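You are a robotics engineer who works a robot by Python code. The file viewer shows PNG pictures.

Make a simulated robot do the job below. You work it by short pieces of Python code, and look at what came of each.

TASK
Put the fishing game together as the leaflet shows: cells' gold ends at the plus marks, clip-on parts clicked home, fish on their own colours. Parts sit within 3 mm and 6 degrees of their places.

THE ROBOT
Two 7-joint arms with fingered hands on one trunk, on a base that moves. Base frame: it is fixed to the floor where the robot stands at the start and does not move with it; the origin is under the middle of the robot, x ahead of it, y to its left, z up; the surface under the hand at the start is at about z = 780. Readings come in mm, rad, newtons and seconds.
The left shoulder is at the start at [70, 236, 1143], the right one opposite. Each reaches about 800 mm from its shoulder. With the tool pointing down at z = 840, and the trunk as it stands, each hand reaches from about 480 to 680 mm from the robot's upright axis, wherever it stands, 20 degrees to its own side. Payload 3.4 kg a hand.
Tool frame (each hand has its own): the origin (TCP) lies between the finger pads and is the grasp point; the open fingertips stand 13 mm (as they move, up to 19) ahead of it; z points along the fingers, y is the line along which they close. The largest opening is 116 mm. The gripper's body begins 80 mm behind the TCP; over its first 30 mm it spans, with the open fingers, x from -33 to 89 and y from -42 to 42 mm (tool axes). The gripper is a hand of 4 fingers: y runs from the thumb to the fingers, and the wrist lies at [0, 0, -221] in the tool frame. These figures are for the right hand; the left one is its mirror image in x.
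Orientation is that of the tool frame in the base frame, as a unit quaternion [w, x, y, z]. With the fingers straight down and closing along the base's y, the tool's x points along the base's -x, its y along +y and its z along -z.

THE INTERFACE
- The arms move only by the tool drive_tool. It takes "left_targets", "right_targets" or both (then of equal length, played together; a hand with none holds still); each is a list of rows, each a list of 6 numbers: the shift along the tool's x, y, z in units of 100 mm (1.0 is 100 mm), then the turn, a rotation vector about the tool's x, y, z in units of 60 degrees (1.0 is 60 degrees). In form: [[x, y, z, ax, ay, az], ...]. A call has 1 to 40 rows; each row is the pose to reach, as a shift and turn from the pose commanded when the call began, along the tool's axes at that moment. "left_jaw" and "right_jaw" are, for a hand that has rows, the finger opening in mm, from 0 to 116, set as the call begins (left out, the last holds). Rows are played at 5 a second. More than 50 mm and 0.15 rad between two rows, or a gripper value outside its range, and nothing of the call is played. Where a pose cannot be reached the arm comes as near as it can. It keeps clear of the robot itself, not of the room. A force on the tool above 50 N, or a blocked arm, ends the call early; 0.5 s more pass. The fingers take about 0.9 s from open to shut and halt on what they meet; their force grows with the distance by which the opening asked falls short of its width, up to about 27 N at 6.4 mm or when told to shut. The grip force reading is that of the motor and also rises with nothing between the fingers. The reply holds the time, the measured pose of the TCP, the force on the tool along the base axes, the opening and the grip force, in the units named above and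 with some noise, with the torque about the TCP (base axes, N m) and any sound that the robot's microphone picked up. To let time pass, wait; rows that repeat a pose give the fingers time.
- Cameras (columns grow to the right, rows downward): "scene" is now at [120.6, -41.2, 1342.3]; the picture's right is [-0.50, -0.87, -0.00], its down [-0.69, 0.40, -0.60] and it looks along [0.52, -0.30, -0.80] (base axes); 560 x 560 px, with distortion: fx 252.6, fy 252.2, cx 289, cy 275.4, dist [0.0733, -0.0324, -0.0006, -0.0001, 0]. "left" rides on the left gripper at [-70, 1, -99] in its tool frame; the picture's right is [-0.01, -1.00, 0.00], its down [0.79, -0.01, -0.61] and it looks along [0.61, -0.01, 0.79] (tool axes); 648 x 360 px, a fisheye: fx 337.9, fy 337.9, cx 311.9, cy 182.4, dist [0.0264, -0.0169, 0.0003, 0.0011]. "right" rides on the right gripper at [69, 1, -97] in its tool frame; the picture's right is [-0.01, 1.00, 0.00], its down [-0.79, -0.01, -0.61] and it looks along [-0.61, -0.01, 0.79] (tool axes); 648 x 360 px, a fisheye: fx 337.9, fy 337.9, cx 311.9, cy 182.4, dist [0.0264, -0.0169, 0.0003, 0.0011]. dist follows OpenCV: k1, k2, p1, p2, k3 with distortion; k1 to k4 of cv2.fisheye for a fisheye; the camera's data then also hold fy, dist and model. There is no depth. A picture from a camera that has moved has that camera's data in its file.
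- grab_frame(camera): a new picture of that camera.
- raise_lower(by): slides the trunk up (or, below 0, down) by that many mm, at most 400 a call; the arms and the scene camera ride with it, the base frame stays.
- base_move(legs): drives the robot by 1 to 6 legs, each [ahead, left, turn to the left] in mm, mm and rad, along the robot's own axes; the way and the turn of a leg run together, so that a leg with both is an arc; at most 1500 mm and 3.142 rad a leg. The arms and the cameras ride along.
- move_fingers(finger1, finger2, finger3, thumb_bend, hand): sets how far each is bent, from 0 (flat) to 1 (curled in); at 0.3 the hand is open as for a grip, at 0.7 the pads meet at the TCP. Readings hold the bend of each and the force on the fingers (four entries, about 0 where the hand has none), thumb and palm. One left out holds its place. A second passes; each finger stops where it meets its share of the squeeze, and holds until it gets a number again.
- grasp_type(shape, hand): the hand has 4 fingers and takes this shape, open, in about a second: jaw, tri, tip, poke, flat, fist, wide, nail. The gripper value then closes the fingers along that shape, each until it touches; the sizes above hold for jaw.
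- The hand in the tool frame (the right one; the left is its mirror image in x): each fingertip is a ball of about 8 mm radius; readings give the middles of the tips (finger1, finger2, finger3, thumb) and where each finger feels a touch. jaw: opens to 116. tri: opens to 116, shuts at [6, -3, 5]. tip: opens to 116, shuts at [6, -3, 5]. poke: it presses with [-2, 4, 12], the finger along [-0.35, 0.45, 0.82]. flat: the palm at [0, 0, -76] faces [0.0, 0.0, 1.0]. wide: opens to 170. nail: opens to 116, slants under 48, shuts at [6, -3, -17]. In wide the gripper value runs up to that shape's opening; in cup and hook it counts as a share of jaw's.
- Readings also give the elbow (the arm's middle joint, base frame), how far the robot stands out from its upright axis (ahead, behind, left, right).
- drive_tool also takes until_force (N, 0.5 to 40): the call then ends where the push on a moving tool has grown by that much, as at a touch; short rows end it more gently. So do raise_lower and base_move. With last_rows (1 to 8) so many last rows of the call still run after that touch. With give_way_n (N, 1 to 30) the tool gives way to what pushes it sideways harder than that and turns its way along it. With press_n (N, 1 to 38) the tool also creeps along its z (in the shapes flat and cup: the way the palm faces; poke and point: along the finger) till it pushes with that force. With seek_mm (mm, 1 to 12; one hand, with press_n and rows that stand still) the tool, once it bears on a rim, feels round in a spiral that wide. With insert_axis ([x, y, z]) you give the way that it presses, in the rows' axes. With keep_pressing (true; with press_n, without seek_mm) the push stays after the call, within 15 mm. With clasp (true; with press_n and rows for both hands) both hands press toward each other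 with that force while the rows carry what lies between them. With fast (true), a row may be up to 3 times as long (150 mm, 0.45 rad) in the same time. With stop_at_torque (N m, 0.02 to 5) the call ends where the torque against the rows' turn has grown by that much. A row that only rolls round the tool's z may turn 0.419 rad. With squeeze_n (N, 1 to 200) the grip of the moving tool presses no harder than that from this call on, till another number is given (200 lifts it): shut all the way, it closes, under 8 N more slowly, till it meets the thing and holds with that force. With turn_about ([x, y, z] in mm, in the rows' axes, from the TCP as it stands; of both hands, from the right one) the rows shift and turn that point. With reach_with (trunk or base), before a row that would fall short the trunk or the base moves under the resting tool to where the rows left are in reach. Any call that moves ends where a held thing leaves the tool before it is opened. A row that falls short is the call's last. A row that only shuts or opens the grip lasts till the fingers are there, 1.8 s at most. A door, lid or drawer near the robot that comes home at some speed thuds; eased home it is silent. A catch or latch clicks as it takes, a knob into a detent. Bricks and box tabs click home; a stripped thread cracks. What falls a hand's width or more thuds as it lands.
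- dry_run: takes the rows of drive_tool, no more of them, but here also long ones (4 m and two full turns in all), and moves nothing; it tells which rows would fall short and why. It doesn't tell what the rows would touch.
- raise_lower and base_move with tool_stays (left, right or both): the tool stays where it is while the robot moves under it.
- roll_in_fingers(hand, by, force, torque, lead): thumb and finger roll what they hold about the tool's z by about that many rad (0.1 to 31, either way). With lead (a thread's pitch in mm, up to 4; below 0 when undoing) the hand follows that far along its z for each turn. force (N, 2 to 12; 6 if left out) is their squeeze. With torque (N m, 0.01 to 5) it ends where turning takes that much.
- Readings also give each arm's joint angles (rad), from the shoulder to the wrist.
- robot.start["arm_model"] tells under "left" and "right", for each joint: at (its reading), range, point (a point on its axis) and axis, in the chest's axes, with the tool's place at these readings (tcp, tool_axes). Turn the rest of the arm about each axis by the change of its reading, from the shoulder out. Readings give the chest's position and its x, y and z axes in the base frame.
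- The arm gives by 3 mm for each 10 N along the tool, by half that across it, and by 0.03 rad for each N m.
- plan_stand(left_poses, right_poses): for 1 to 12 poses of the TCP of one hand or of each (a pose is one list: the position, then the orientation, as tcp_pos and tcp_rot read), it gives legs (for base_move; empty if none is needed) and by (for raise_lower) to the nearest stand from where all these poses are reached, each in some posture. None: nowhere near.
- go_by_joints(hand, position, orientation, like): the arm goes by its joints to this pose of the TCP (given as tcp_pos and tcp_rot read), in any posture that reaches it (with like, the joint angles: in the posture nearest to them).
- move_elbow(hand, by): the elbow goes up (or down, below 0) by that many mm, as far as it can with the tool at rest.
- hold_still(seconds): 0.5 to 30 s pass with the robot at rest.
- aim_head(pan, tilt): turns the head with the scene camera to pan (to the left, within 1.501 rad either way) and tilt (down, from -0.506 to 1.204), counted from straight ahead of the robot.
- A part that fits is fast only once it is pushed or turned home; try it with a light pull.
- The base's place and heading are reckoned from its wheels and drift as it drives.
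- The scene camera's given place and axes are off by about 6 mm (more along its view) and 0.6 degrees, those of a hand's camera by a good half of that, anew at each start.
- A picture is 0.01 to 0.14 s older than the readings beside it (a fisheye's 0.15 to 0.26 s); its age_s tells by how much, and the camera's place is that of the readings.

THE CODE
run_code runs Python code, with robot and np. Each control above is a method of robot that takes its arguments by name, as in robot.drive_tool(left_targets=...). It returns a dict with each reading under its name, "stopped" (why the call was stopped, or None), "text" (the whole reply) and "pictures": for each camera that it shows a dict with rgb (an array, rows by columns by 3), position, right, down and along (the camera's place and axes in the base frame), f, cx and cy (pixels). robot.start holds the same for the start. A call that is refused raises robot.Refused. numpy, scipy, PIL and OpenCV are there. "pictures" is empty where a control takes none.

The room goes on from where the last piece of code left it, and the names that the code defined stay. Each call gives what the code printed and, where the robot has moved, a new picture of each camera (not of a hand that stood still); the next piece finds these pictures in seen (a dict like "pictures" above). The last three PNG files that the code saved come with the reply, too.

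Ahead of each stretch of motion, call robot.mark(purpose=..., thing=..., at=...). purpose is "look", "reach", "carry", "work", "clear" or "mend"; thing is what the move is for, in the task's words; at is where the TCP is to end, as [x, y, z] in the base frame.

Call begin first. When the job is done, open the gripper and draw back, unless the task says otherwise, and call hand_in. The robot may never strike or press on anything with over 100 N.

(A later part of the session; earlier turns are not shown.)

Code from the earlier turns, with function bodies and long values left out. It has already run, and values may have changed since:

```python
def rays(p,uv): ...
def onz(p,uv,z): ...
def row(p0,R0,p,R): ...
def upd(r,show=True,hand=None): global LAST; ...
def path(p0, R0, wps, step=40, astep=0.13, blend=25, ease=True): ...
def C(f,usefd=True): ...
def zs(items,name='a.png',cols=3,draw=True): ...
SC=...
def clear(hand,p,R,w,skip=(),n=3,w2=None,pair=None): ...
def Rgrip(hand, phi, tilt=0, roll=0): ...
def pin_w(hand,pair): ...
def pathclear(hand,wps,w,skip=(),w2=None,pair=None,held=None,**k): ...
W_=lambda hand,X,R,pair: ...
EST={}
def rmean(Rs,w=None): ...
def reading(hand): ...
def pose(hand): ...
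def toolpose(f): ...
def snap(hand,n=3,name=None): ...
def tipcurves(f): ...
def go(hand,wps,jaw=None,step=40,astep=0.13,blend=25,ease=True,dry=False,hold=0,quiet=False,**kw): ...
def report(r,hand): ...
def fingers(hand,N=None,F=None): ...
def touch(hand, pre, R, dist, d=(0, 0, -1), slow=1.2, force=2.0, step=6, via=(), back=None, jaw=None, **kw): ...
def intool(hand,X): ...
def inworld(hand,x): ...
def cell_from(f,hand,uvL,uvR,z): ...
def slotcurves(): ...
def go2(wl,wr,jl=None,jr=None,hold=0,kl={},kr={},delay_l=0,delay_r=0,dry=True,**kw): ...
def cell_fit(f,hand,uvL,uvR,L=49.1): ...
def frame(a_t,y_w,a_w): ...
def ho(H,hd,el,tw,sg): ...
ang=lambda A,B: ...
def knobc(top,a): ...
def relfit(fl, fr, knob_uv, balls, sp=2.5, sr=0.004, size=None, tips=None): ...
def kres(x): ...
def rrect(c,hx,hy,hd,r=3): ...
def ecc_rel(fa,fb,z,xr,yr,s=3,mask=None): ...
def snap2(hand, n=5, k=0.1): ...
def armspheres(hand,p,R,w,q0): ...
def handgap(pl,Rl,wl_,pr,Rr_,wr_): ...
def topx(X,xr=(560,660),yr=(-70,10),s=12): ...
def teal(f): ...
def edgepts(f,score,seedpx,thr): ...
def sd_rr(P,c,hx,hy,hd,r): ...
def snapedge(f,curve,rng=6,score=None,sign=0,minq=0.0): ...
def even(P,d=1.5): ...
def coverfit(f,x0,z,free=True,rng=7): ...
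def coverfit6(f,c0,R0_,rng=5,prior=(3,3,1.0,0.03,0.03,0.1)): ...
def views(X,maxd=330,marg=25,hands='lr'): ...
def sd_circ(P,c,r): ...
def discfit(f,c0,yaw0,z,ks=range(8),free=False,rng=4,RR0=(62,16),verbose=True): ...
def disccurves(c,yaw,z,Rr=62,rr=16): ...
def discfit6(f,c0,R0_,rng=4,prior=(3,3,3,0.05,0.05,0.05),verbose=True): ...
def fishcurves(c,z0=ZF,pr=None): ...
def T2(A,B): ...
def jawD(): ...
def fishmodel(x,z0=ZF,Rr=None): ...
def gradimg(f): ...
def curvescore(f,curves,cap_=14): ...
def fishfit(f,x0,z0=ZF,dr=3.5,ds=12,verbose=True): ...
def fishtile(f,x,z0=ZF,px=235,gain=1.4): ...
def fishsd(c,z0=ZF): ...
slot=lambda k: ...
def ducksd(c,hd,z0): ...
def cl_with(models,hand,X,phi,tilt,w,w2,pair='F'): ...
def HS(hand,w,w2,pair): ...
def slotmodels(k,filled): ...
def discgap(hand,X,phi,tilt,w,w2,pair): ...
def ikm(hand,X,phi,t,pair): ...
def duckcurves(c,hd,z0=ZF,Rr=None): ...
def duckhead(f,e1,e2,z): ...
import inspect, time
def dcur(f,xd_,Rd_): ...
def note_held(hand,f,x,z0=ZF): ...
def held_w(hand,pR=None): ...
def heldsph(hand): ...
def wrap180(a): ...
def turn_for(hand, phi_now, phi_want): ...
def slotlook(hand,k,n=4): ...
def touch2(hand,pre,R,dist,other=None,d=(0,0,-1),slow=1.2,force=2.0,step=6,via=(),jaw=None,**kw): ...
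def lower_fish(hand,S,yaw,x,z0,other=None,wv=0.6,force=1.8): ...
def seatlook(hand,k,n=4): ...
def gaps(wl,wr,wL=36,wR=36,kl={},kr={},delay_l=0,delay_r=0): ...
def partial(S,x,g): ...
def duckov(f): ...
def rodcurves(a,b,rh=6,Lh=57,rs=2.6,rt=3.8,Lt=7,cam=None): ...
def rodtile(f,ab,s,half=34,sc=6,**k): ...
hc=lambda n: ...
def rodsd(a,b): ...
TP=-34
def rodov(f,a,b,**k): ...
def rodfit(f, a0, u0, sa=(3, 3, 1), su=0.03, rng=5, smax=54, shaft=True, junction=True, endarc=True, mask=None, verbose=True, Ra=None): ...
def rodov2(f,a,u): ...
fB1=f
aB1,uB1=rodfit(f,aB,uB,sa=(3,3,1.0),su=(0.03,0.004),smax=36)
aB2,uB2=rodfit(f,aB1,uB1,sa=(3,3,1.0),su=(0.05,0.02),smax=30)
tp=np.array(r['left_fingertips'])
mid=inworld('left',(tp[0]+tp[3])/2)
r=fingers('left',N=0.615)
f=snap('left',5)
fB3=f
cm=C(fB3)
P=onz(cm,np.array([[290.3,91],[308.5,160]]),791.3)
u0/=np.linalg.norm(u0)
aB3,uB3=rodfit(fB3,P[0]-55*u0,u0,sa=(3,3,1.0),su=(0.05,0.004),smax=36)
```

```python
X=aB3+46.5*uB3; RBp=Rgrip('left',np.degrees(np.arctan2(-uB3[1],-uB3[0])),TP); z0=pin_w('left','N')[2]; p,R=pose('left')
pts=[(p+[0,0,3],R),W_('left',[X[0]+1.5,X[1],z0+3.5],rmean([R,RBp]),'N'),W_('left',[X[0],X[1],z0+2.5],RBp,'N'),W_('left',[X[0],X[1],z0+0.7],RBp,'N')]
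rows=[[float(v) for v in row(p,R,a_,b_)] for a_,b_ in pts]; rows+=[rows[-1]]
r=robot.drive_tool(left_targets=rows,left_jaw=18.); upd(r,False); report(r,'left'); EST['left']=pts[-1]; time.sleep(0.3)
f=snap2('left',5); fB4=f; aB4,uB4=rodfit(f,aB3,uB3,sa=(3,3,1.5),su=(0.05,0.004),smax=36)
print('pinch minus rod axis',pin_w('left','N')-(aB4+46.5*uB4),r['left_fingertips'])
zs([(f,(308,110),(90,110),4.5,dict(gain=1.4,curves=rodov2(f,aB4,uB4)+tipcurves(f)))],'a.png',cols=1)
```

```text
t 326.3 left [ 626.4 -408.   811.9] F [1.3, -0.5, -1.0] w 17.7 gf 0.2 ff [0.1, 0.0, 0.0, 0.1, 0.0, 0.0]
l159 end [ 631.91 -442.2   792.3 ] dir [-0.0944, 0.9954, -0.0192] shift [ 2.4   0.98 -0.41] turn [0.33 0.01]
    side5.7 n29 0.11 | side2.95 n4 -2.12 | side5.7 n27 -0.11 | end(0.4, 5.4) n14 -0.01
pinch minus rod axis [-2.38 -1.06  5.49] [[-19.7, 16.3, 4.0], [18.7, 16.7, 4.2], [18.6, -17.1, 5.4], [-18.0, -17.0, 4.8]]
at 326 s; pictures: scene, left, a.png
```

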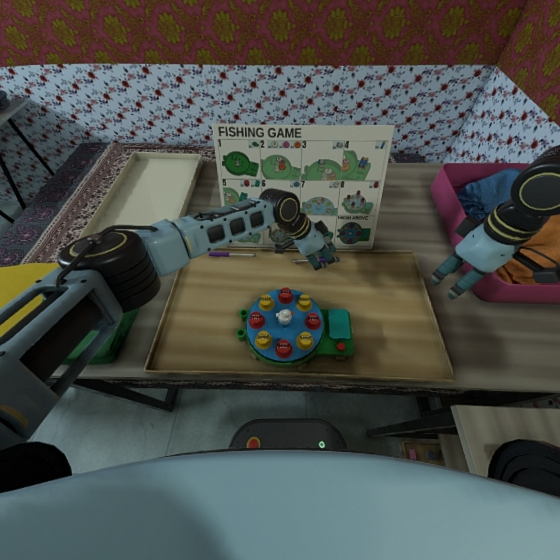

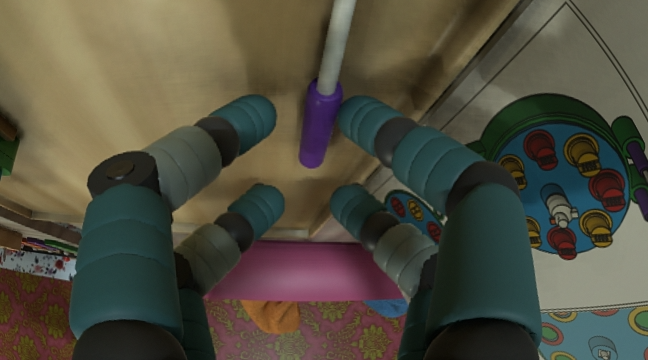

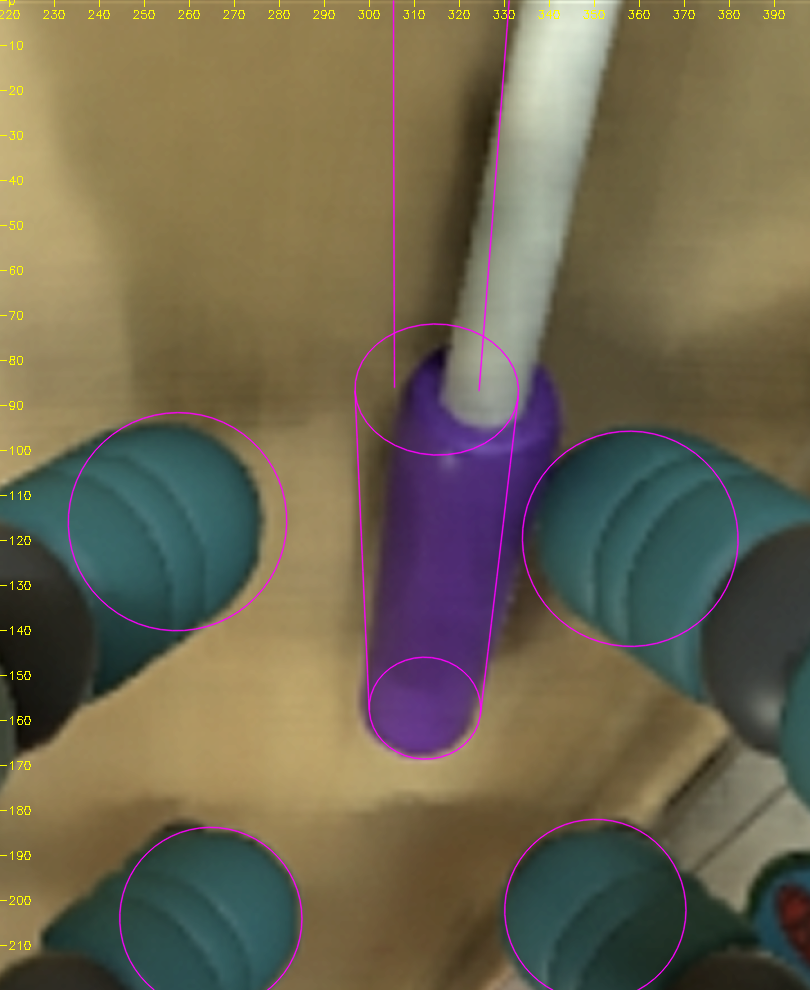

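```python
f=snap2('left',5); fB5=f
def rodinit(f,top,end,z=791.8):
    P=onz(C(f),np.array([top,end],float),z); u0=(P[0]-P[1]); u0/=np.linalg.norm(u0); u0[2]=-0.014; return P[0]-55*u0,u0
aB5,uB5=rodfit(f,*rodinit(f,(325.5,89),(310.5,156)),sa=(3,3,1.5),su=(0.05,0.004),smax=36)
print('pinch minus rod axis',pin_w('left','N')-(aB5+46.5*uB5))
zs([(f,(308,110),(90,110),4.5,dict(gain=1.4,curves=rodov2(f,aB5,uB5)))],'a.png',cols=1)
```

```text
l160 end [ 631.35 -443.64  791.66] dir [-0.0201, 0.9997, -0.0164] shift [ 0.18 -0.88 -1.02] turn [-0.16 -0.11]
    side5.7 n40 0.00 | side2.95 n15 -0.33 | side5.7 n40 -0.05 | side2.95 n14 -0.29 | end(0.4, 5.4) n14 0.05 | end(55.0, 2.95) n14 0.00
pinch minus rod axis [-5.26  0.1   5.85]
at 326 s; pictures: a.png
```

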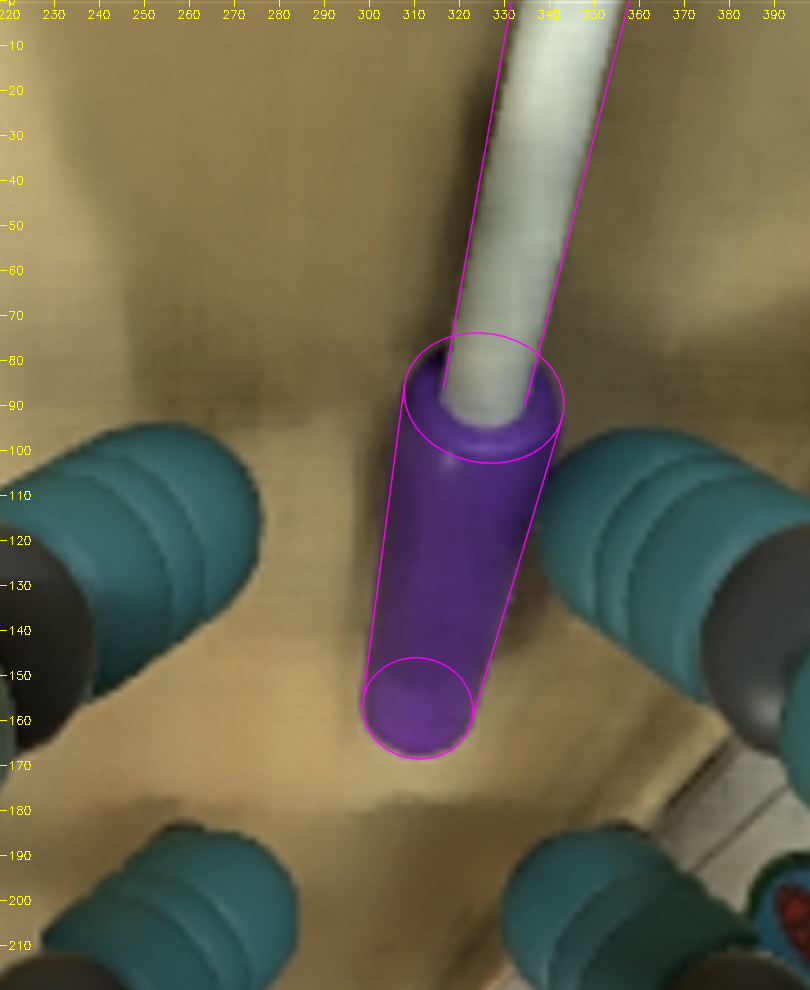

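```python
X=aB5+46.5*uB5; RBp=Rgrip('left',np.degrees(np.arctan2(-uB5[1],-uB5[0])),TP); z0=pin_w('left','N')[2]
r=go('left',[W_('left',[X[0]-0.5,X[1],z0-0.7],RBp,'N')],step=2.6,ease=False,hold=1); time.sleep(0.4)
f=snap2('left',5); fB6=f; aB6,uB6=rodfit(f,aB5,uB5,sa=(3,3,1.5),su=(0.05,0.004),smax=36,rng=7)
print('pinch minus rod axis',pin_w('left','N')-(aB6+46.5*uB6),r['left_fingertips'])
zs([(f,(308,110),(90,110),4.5,dict(gain=1.4,curves=rodov2(f,aB6,uB6)))],'a.png',cols=1)
```

```text
t 327.3 left [ 630.  -409.5  810.8] F [0.0, -0.3, 0.0] w 17.9 gf 0.1 ff [0.1, 0.1, 0.0, 0.0, 0.1, 0.1]
  rows 3 err [-0.18  0.61 -0.02] [-0.23 -0.11  0.15] q [1.22, 0.042, -1.491, 0.88, 1.709, -0.962, -2.443]
l161 end [ 630.69 -444.48  792.27] dir [-0.0268, 0.9995, -0.0188] shift [-0.98 -0.85  0.49] turn [-0.38 -0.14]
    side5.7 n40 0.02 | side2.95 n15 -0.28 | side5.7 n40 -0.05 | side2.95 n15 -0.22 | end(0.4, 5.4) n14 0.04 | end(55.0, 2.95) n14 -0.06
pinch minus rod axis [0.3  1.09 4.65] [[-19.7, 16.3, 4.0], [18.7, 16.7, 4.2], [18.6, -17.1, 5.4], [-18.0, -17.0, 4.8]]
at 327 s; pictures: scene, left, a.png
```

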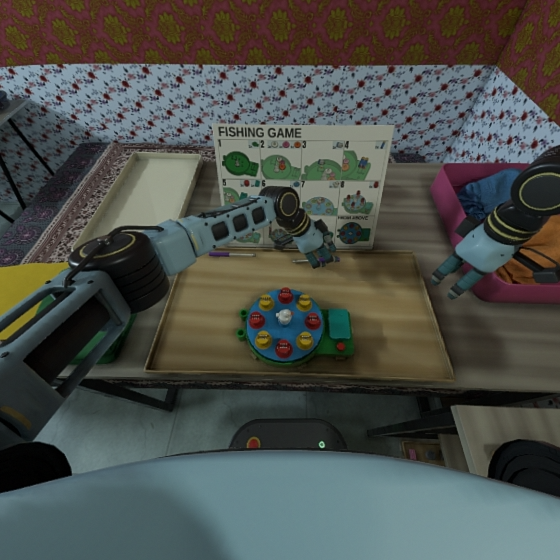

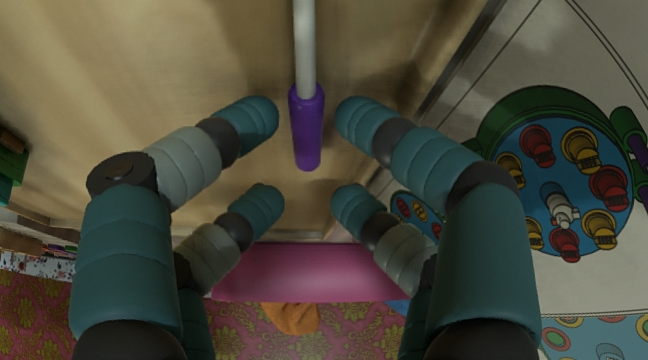

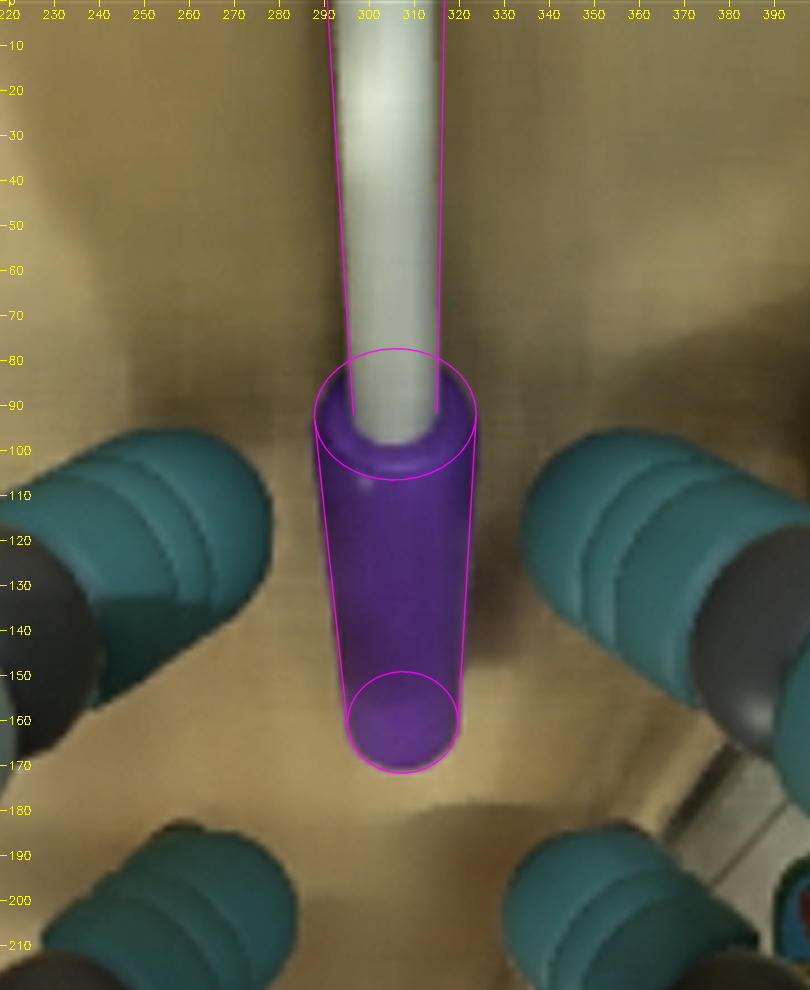

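```python
robot.mark(purpose='reach',thing='rod',at=[float(v) for v in pose('left')[0]])
r=robot.drive_tool(left_targets=[[0.]*6]*3,left_jaw=0.,squeeze_n=4.5); upd(r,False); report(r,'left'); print(r['left_fingertips'],r['left_bend'],r['left_shape']); time.sleep(0.3)
f=snap2('left',5); fB7=f; aB7,uB7=rodfit(f,aB6,uB6,sa=(3,3,1.5),su=(0.05,0.02),smax=26)
print('pinch minus rod axis',pin_w('left','N')-(aB7+46.5*uB7))
zs([(f,(308,110),(90,110),4.5,dict(gain=1.4,curves=rodov2(f,aB7,uB7)))],'a.png',cols=1)
```

```text
t 329.0 left [ 629.7 -409.   811.6] F [0.6, -0.3, 0.8] w 2.7 gf 2.9 ff [1.3, 0.0, 0.0, 0.0, 1.4, 0.0]
  >> left_mean force: [0.09, 0.01, 0.77]
  >> left_touch: [[-20.8, 6.5, 6.2], -, -, [-20.6, -2.9, 5.1]]
  >> right_mean force: [-0.28, 0.04, -0.21]
[[-19.6, 8.8, 3.5], [19.0, 7.2, 4.0], [19.1, -5.0, 3.9], [-18.9, -6.6, 3.7]] [0.7, 0.7, 0.71, 0.69] tip
l162 end [ 629.25 -447.99  789.71] dir [-0.0215, 0.9988, -0.0431] shift [-1.18 -3.54 -3.72] turn [ 0.34 -1.39]
    side5.7 n32 0.01 | side2.95 n15 -0.16 | side5.7 n38 -0.04 | side2.95 n15 -0.17 | end(0.4, 5.4) n14 0.03 | end(55.0, 2.95) n14 0.01
pinch minus rod axis [1.53 4.73 8.36]
at 329 s; pictures: scene, left, a.png
```

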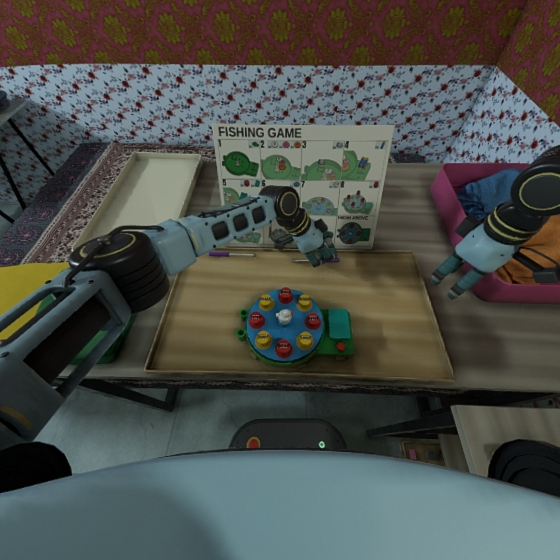

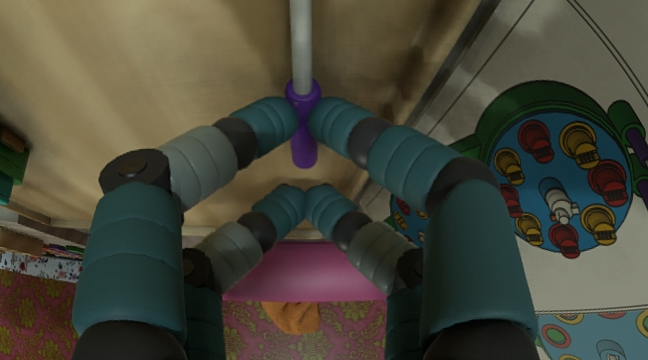

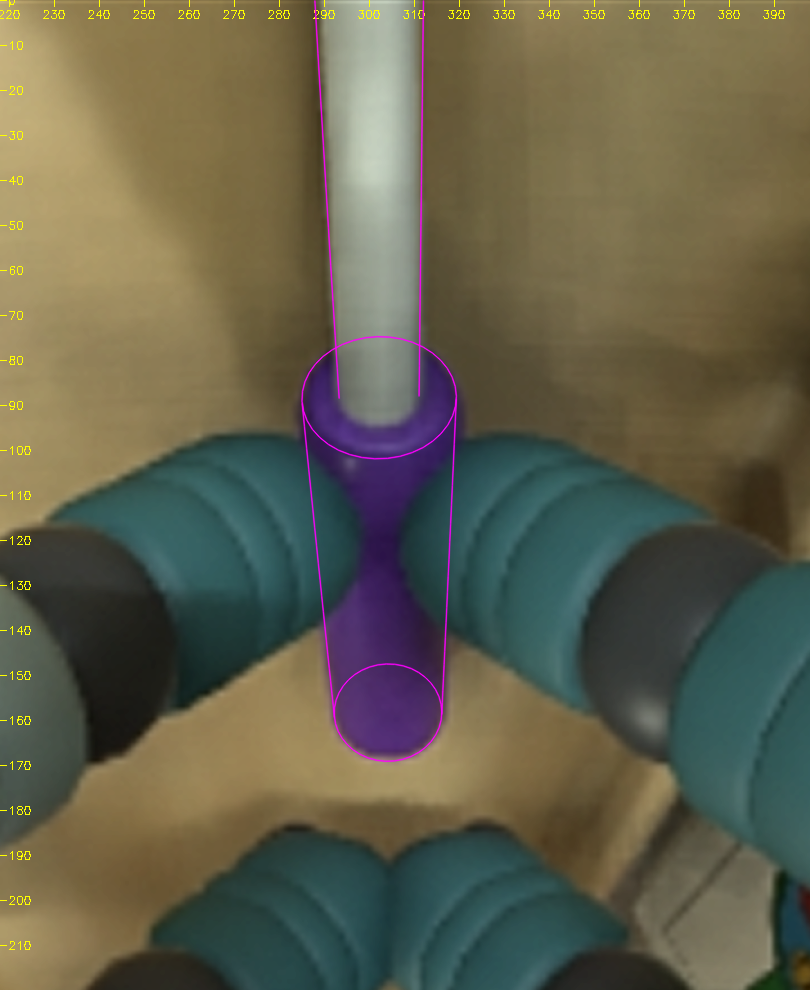

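```python
p,R=pose('left')
robot.mark(purpose='mend',thing='rod',at=[float(v) for v in p+[-27,0,0]])
r=go('left',[(p+[-27,0,-0.3],R)],step=6,hold=1,until_force=6); time.sleep(0.4)
f=snap('left',5); fB8=f; print(r['left_fingertips'])
zs([(f,(308,110),(90,110),4.5,dict(gain=1.4))],'a.png',cols=1)
```

```text
t 331.1 left [ 603.6 -409.4  811.6] F [1.0, 0.4, 3.0] w 2.3 gf 4.2 ff [2.0, 0.0, 0.0, 0.0, 4.1, 0.1]
  >> left_touch: [[-19.6, 5.2, 5.9], -, -, [-20.0, -4.3, 6.1]]
  rows 7 err [0.54 0.36 1.05] [-0.05 -0.29  0.17] q [1.213, 0.131, -1.524, 1.082, 1.642, -0.922, -2.306]
[[-18.6, 7.6, 3.5], [19.0, 7.2, 4.0], [19.1, -5.0, 3.9], [-18.9, -6.6, 3.7]]
at 331 s; pictures: scene, left, a.png
```

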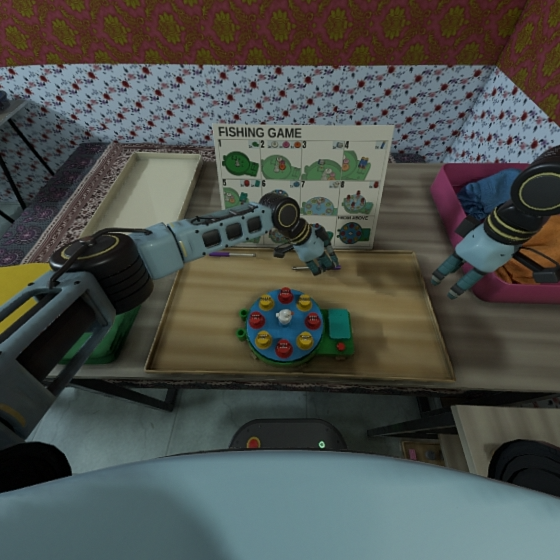

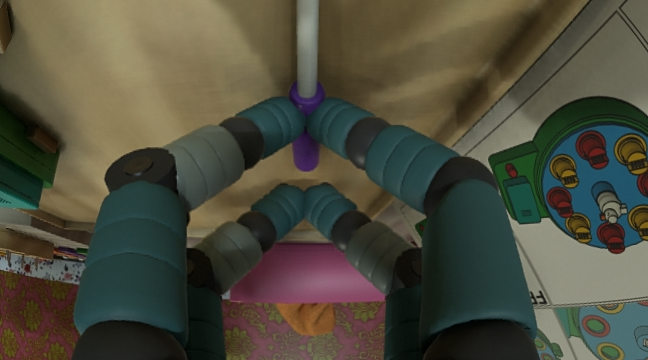

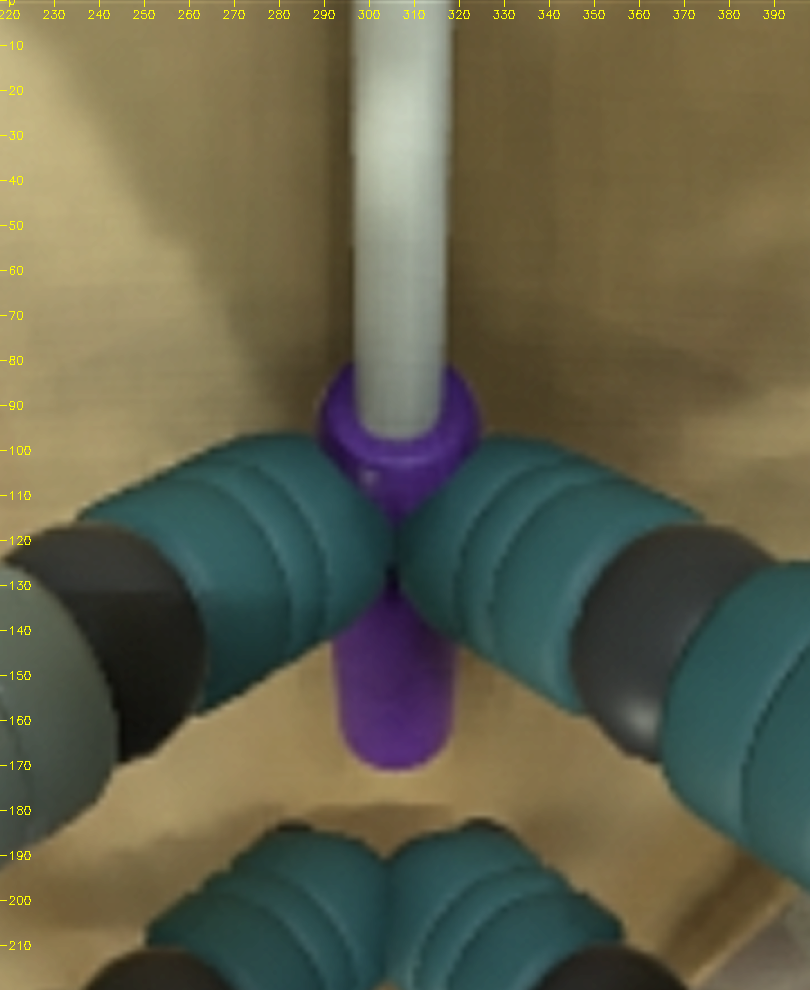

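```python
p,R=pose('left'); a8,u8=rodfit(fB8,aB6+[-27,0,0],uB6,sa=(3,3,0.7),su=(0.05,0.004),smax=20,rng=7)
M_=a8+88*u8; Rv=Rgrip('left',np.degrees(np.arctan2(-u8[1],-u8[0])),0)
SC['rodB']=rodsd(a8-[0,0,0.8],a8+132*u8-[0,0,0.8])
wl=[(p+[0,0,18],R),(np.array([M_[0],M_[1],850]),Rv)]
print(pathclear('left',wl,20,skip=('floor',),step=18,blend=10), clear('left',*wl[-1],116))
pts=[(p+[0,0,0.7],R),(p+[0,0,3],R)]+path(p+[0,0,3],R,wl,step=18,blend=10)
rows=[[float(v) for v in row(p,R,a_,b_)] for a_,b_ in pts]
robot.mark(purpose='reach',thing='rod',at=[float(M_[0]),float(M_[1]),785.])
r=robot.drive_tool(left_targets=rows,left_jaw=20.); upd(r,False); report(r,'left'); EST['left']=(0.5*(wl[-1][0]+reading('left')[0]),Rv)
r=robot.grasp_type(shape='nail',hand='left'); upd(r,False); report(r,'left'); print(r['left_fingertips'],r['left_bend'],r['left_shape']); time.sleep(0.3)
f=snap('left',5); fB9=f
zs([(f,(324,180),(324,180),2.4,dict(gain=1.4,curves=rodov2(f,a8,u8)))],'a.png',cols=1)
```

```text
l163 end [ 603.9  -444.12  791.93] dir [-0.0116, 0.9996, -0.024] shift [ 0.94  0.37 -0.59] turn [ 0.88 -0.27]
    side5.7 n40 -0.04 | side2.95 n15 -0.25 | side5.7 n40 -0.04 | side2.95 n15 -0.25 | end(0.4, 5.4) n14 0.05 | end(55.0, 2.95) n14 -0.02
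[(9.9, 'rodB', 'tipN', [604.0, -410.0, 820.0]), (27.3, 'wallF', 'midN', [604.0, -410.0, 820.0]), (48.1, 'leaflet', 'proxN', [604.0, -410.0, 820.0]), (51.5, 'rim', 'proxN', [604.0, -410.0, 820.0])] [(24.8, 'disc', 'tipN'), (27.5, 'rim', 'tipN'), (35.5, 'leaflet', 'tipF')]
t 334.0 left [ 601.3 -356.1  850.4] F [-0.2, -0.3, -0.4] w 19.7 gf 0.1 ff [0.0, 0.0, 0.0, 0.0, 0.1, 0.1]
t 334.9 left [ 601.2 -356.2  850.4] F [-0.5, -0.2, -1.0] w 115.6 gf 0.2 ff [0.0, 0.0, 0.0, 0.0, 0.1, 0.0]
[[-18.1, 64.7, 4.7], [19.2, 63.9, 5.8], [19.4, -65.0, 4.4], [-18.2, -64.5, 5.6]] [0.31, 0.31, 0.31, 0.3] nail
at 335 s; pictures: scene, left, a.png
```

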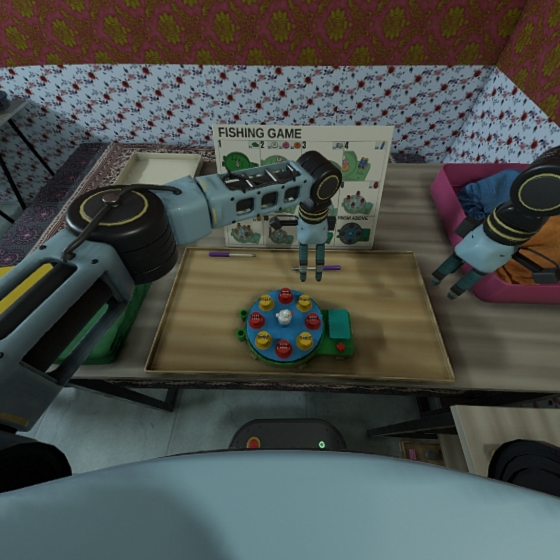

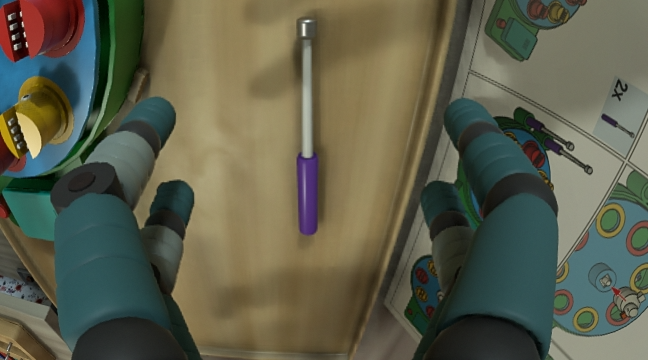

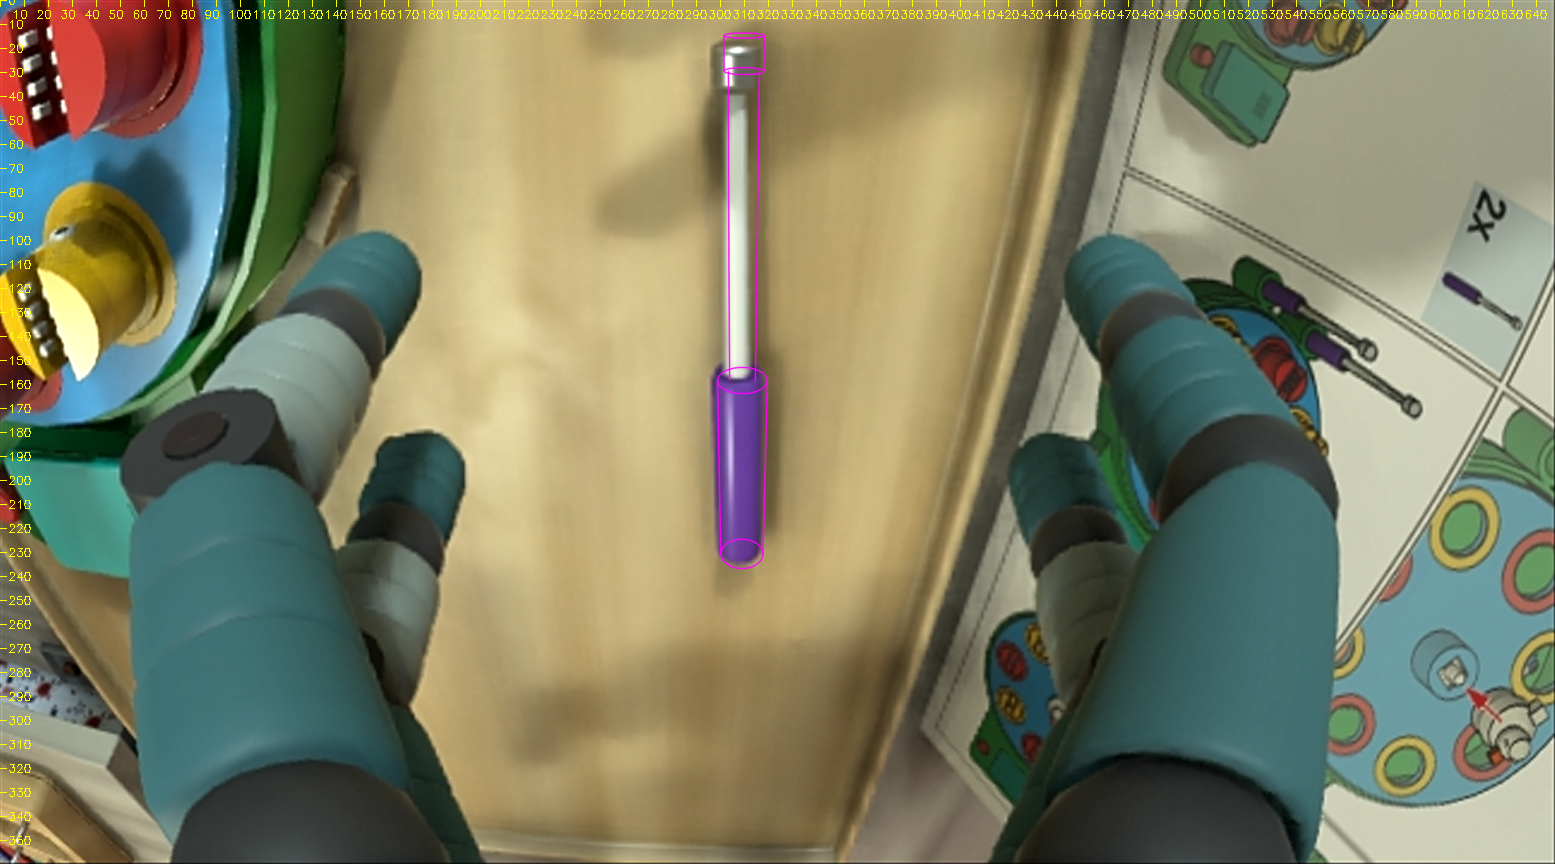

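```python
RS=2.7
a9,u9=rodfit(fB9,a8,u8*[1,1,0],sa=(3,3,1.0),su=(0.05,0.006))
M_=a9+88*u9; Rv=Rgrip('left',np.degrees(np.arctan2(-u9[1],-u9[0])),0); print(M_)
r=go('left',[(np.array([M_[0],M_[1],803]),Rv)],jaw=16,step=9,hold=1); time.sleep(0.3)
print(r['left_fingertips'],r['left_bend'])
f=snap('left',5); fB10=f
zs([(f,(324,180),(324,180),2.4,dict(gain=1.4,curves=rodov2(f,a9,u9)+tipcurves(f)))],'a.png',cols=1)
```

```text
l164 end [ 603.12 -442.    792.68] dir [-0.0184, 0.9995, -0.0266] shift [-1.11  2.1  -0.53] turn [-0.39 -1.52]
    side5.7 n40 -0.00 | side2.7 n29 -0.52 | side5.7 n40 -0.05 | side2.7 n30 -0.58 | end(0.4, 5.4) n14 0.01 | end(55.0, 2.7) n14 0.01
[ 601.5  -354.04  790.34]
t 337.2 left [ 602.  -354.7  802. ] F [-0.1, 0.3, -0.3] w 15.7 gf 0.0 ff [0.0, 0.0, 0.1, 0.1, 0.0, 0.1]
  rows 8 err [ 0.5  -0.66 -1.  ] [-0.08 -0.08 -0.41] q [1.379, -0.129, -1.726, 0.827, 1.515, -1.34, -2.147]
[[-18.5, 16.2, -17.9], [19.2, 15.5, -17.3], [18.6, -15.9, -18.5], [-19.0, -14.8, -17.3]] [0.71, 0.7, 0.71, 0.48]
at 337 s; pictures: scene, left, a.png
```

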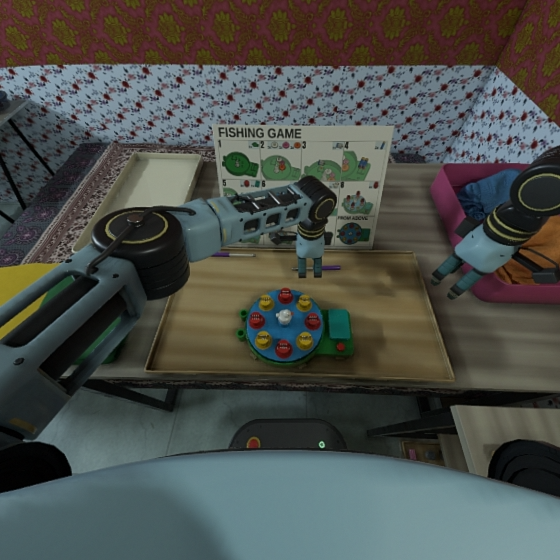

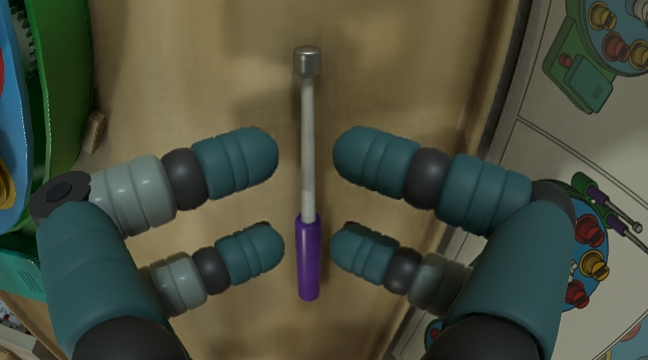

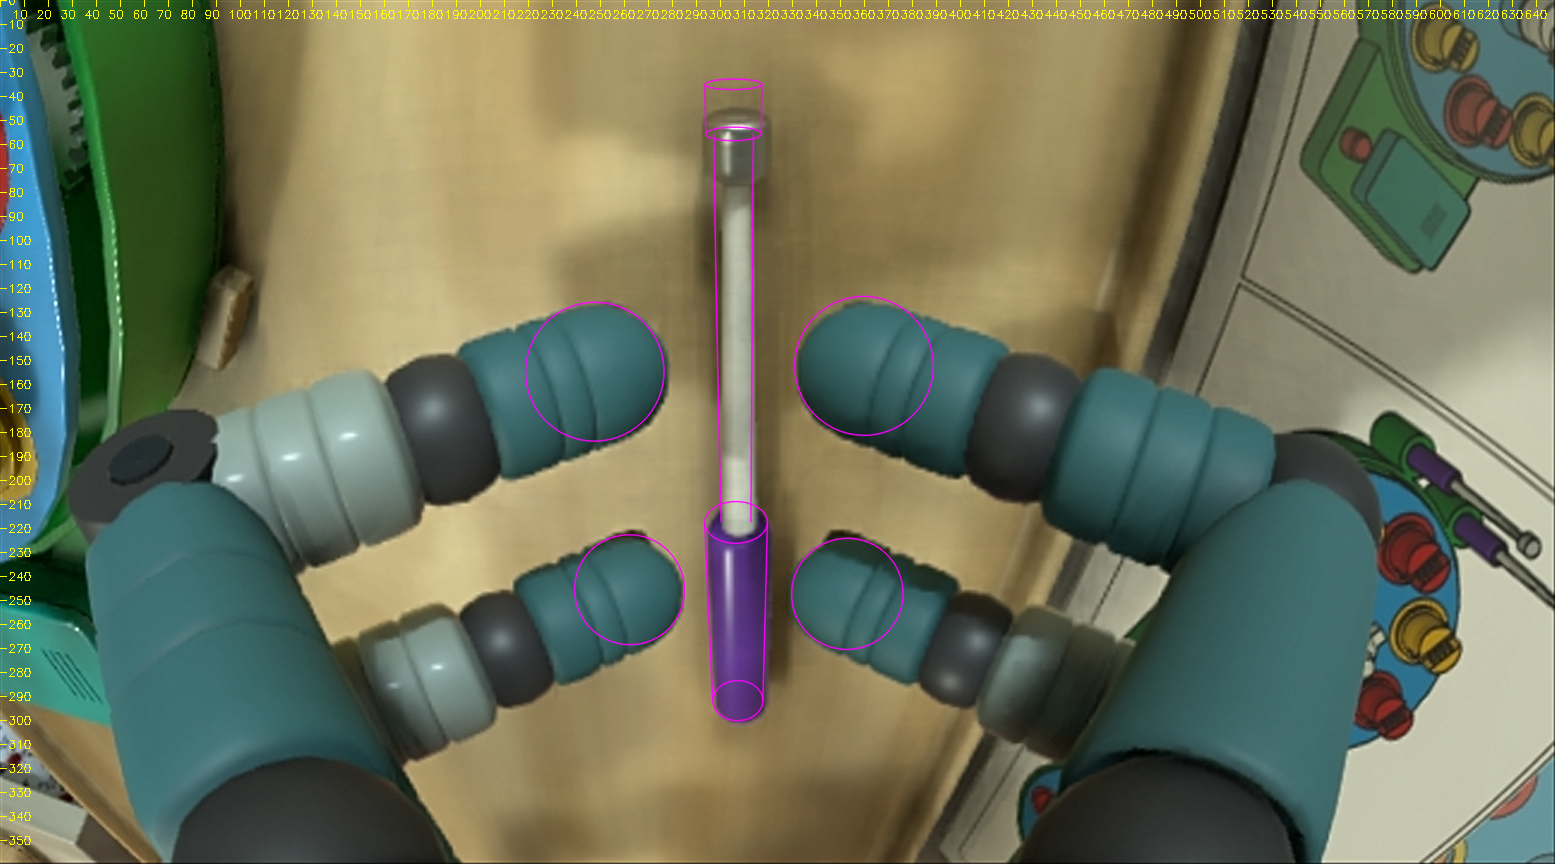

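```python
cm=C(fB10); pT,RT=toolpose(fB10); o=RT.T@(cm['position']-pT)
def on_x(uv,x):
    d=rays(cm,np.array([uv],float))[0]@RT; return o+d*(x-o[0])/d[0]
for nm,uv,x in (('tipN-',(248,154),-19),('dipN-',(185,179),-19),('pipN-',(75,205),-19),('dipN+',(428,177),-19),('pipN+',(545,208),-19),('dipF-',(211,271),19),('dipF+',(402,272),19),('nailF-',(268,222),14.5),('nailF+',(345,222),14.5)): print(nm,on_x(uv,x))
a10,u10=rodfit(fB10,a9+[0,-2,-1],u9*[1,1,0.4],sa=(3,3,1.0),su=(0.05,0.006))
print('tip end',onz(cm,np.array([[307,50.],[307,76]]),790.3), 'wall',onz(cm,np.array([[490,100.],[505,100],[415,290],[428,290]]),797))
print(pose('left')[0])
zs([(fB10,(308,175),(60,140),3.5,dict(gain=1.4,curves=rodov2(fB10,a10,u10))),(fB10,(308,240),(60,40),8,dict(gain=2.2))],'a.png',cols=2)
```

```text
tipN- [-19.    15.99 -18.33]
dipN- [-19.    30.82 -29.85]
pipN- [-19.    59.66 -41.04]
dipN+ [-19.   -31.37 -28.67]
pipN+ [-19.   -61.55 -41.7 ]
dipF- [ 19.    31.41 -29.47]
dipF+ [ 19.   -31.33 -29.6 ]
nailF- [ 14.5   13.7  -10.31]
nailF+ [ 14.5  -13.51 -10.18]
l165 end [ 603.94 -442.23  793.52] dir [-0.0206, 0.9996, -0.0179] shift [0.71 1.76 1.49] turn [-0.12 -0.42]
    side5.7 n40 0.18 | side2.7 n28 -0.26 | side5.7 n40 0.05 | side2.7 n27 -0.32 | end(0.4, 5.4) n14 0.02 | end(55.0, 2.7) n14 0.00
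tip end [[ 601.31 -314.91  790.3 ]
 [ 601.45 -323.97  790.3 ]] wall [[ 665.76 -325.81  797.  ]
 [ 672.07 -325.13  797.  ]
 [ 661.74 -436.14  797.  ]
 [ 669.6  -436.87  797.  ]]
[ 601.96 -354.37  802.8 ]
at 337 s; pictures: a.png
```

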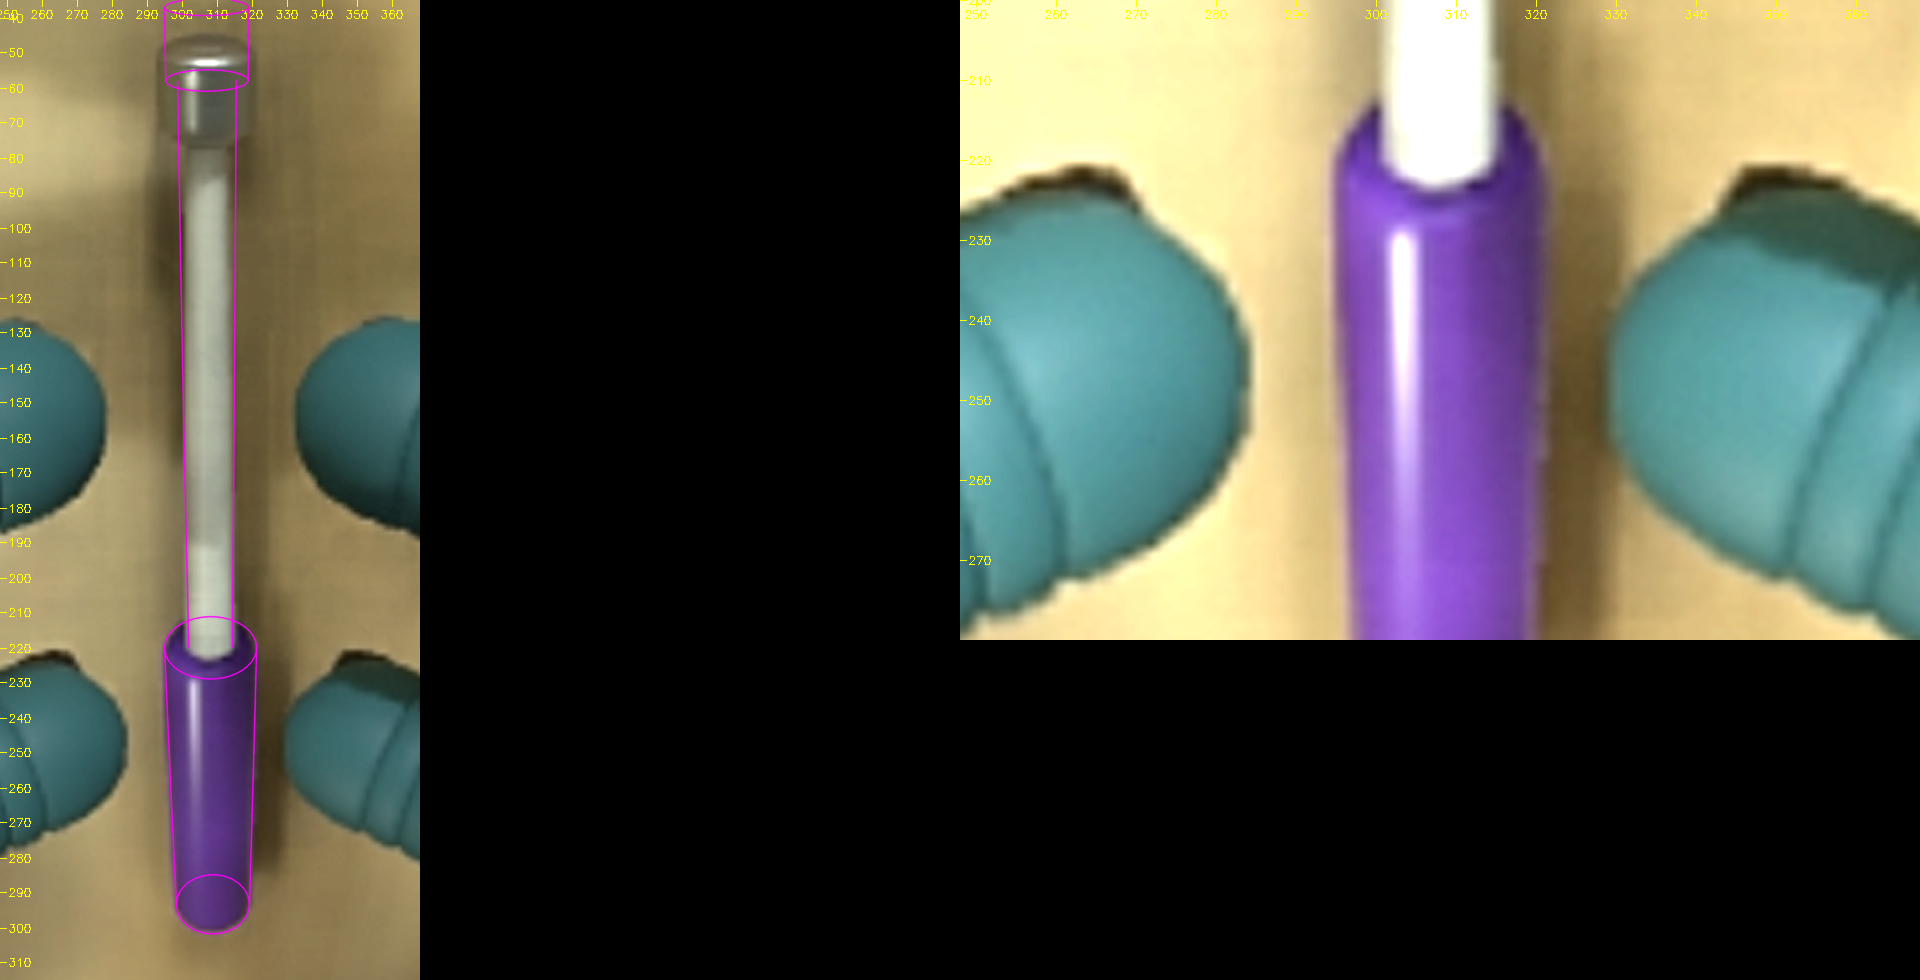

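```python
aa=np.array([a10[0],-443.8,791.2]); M_=aa+66*u10; Rv=Rgrip('left',np.degrees(np.arctan2(-u10[1],-u10[0])),0); print(M_)
robot.mark(purpose='reach',thing='rod',at=[float(M_[0]),float(M_[1]),777.])
r=touch('left',np.array([M_[0],M_[1],782.]),Rv,8,slow=1.0,force=2.0,step=7,via=[(np.array([M_[0],M_[1],794.]),Rv)],jaw=20); time.sleep(0.3)
print(r['left_fingertips'],r.get('left_touch'))
f=snap('left',5); fB11=f; a11,u11=rodfit(f,aa,u10,sa=(3,3,1.0),su=(0.05,0.006))
print('rod in tool',intool('left',a11+47*u11),intool('left',a11+85*u11))
zs([(f,(308,200),(130,140),3.5,dict(gain=1.4,curves=rodov2(f,a11,u11)))],'a.png',cols=1)
```

```text
[ 602.57 -377.82  790.02]
t 340.5 left [ 601.9 -379.   777.6] F [0.5, 0.4, 1.3] w 19.9 gf 0.1 ff [0.0, 0.0, 0.1, 0.0, 0.4, 0.1]
  >> left_touch: [-, -, -, [-22.6, -15.8, -7.9]]
  >> stopped in row 13 (left hand): the force on the tool changed by as much as was asked; the commanded pose now lies on the row's line, as far along as the tool got
  went 4.4 of 8.0 off line [-0.67 -1.18  0.  ] stopped stopped in row 13 (left hand): the force on the tool changed by as much as was asked; the commanded pose now lies on the row's line, as far along as the tool got
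[[-19.1, 18.2, -18.3], [18.2, 18.9, -18.2], [19.1, -18.2, -18.5], [-18.8, -17.7, -17.6]] [None, None, None, [-22.6, -15.8, -7.9]]
l166 end [ 604.04 -441.97  793.55] dir [-0.017, 0.9997, -0.0195] shift [0.28 1.83 2.28] turn [ 0.21 -0.08]
    side5.7 n40 0.16 | side2.7 n27 -0.34 | side5.7 n40 0.09 | side2.7 n29 -0.24 | end(0.4, 5.4) n14 0.01 | end(55.0, 2.7) n14 -0.02
rod in tool [ 16.62   0.21 -14.8 ] [-21.38   0.02 -14.05]
at 340 s; pictures: scene, left, a.png
```

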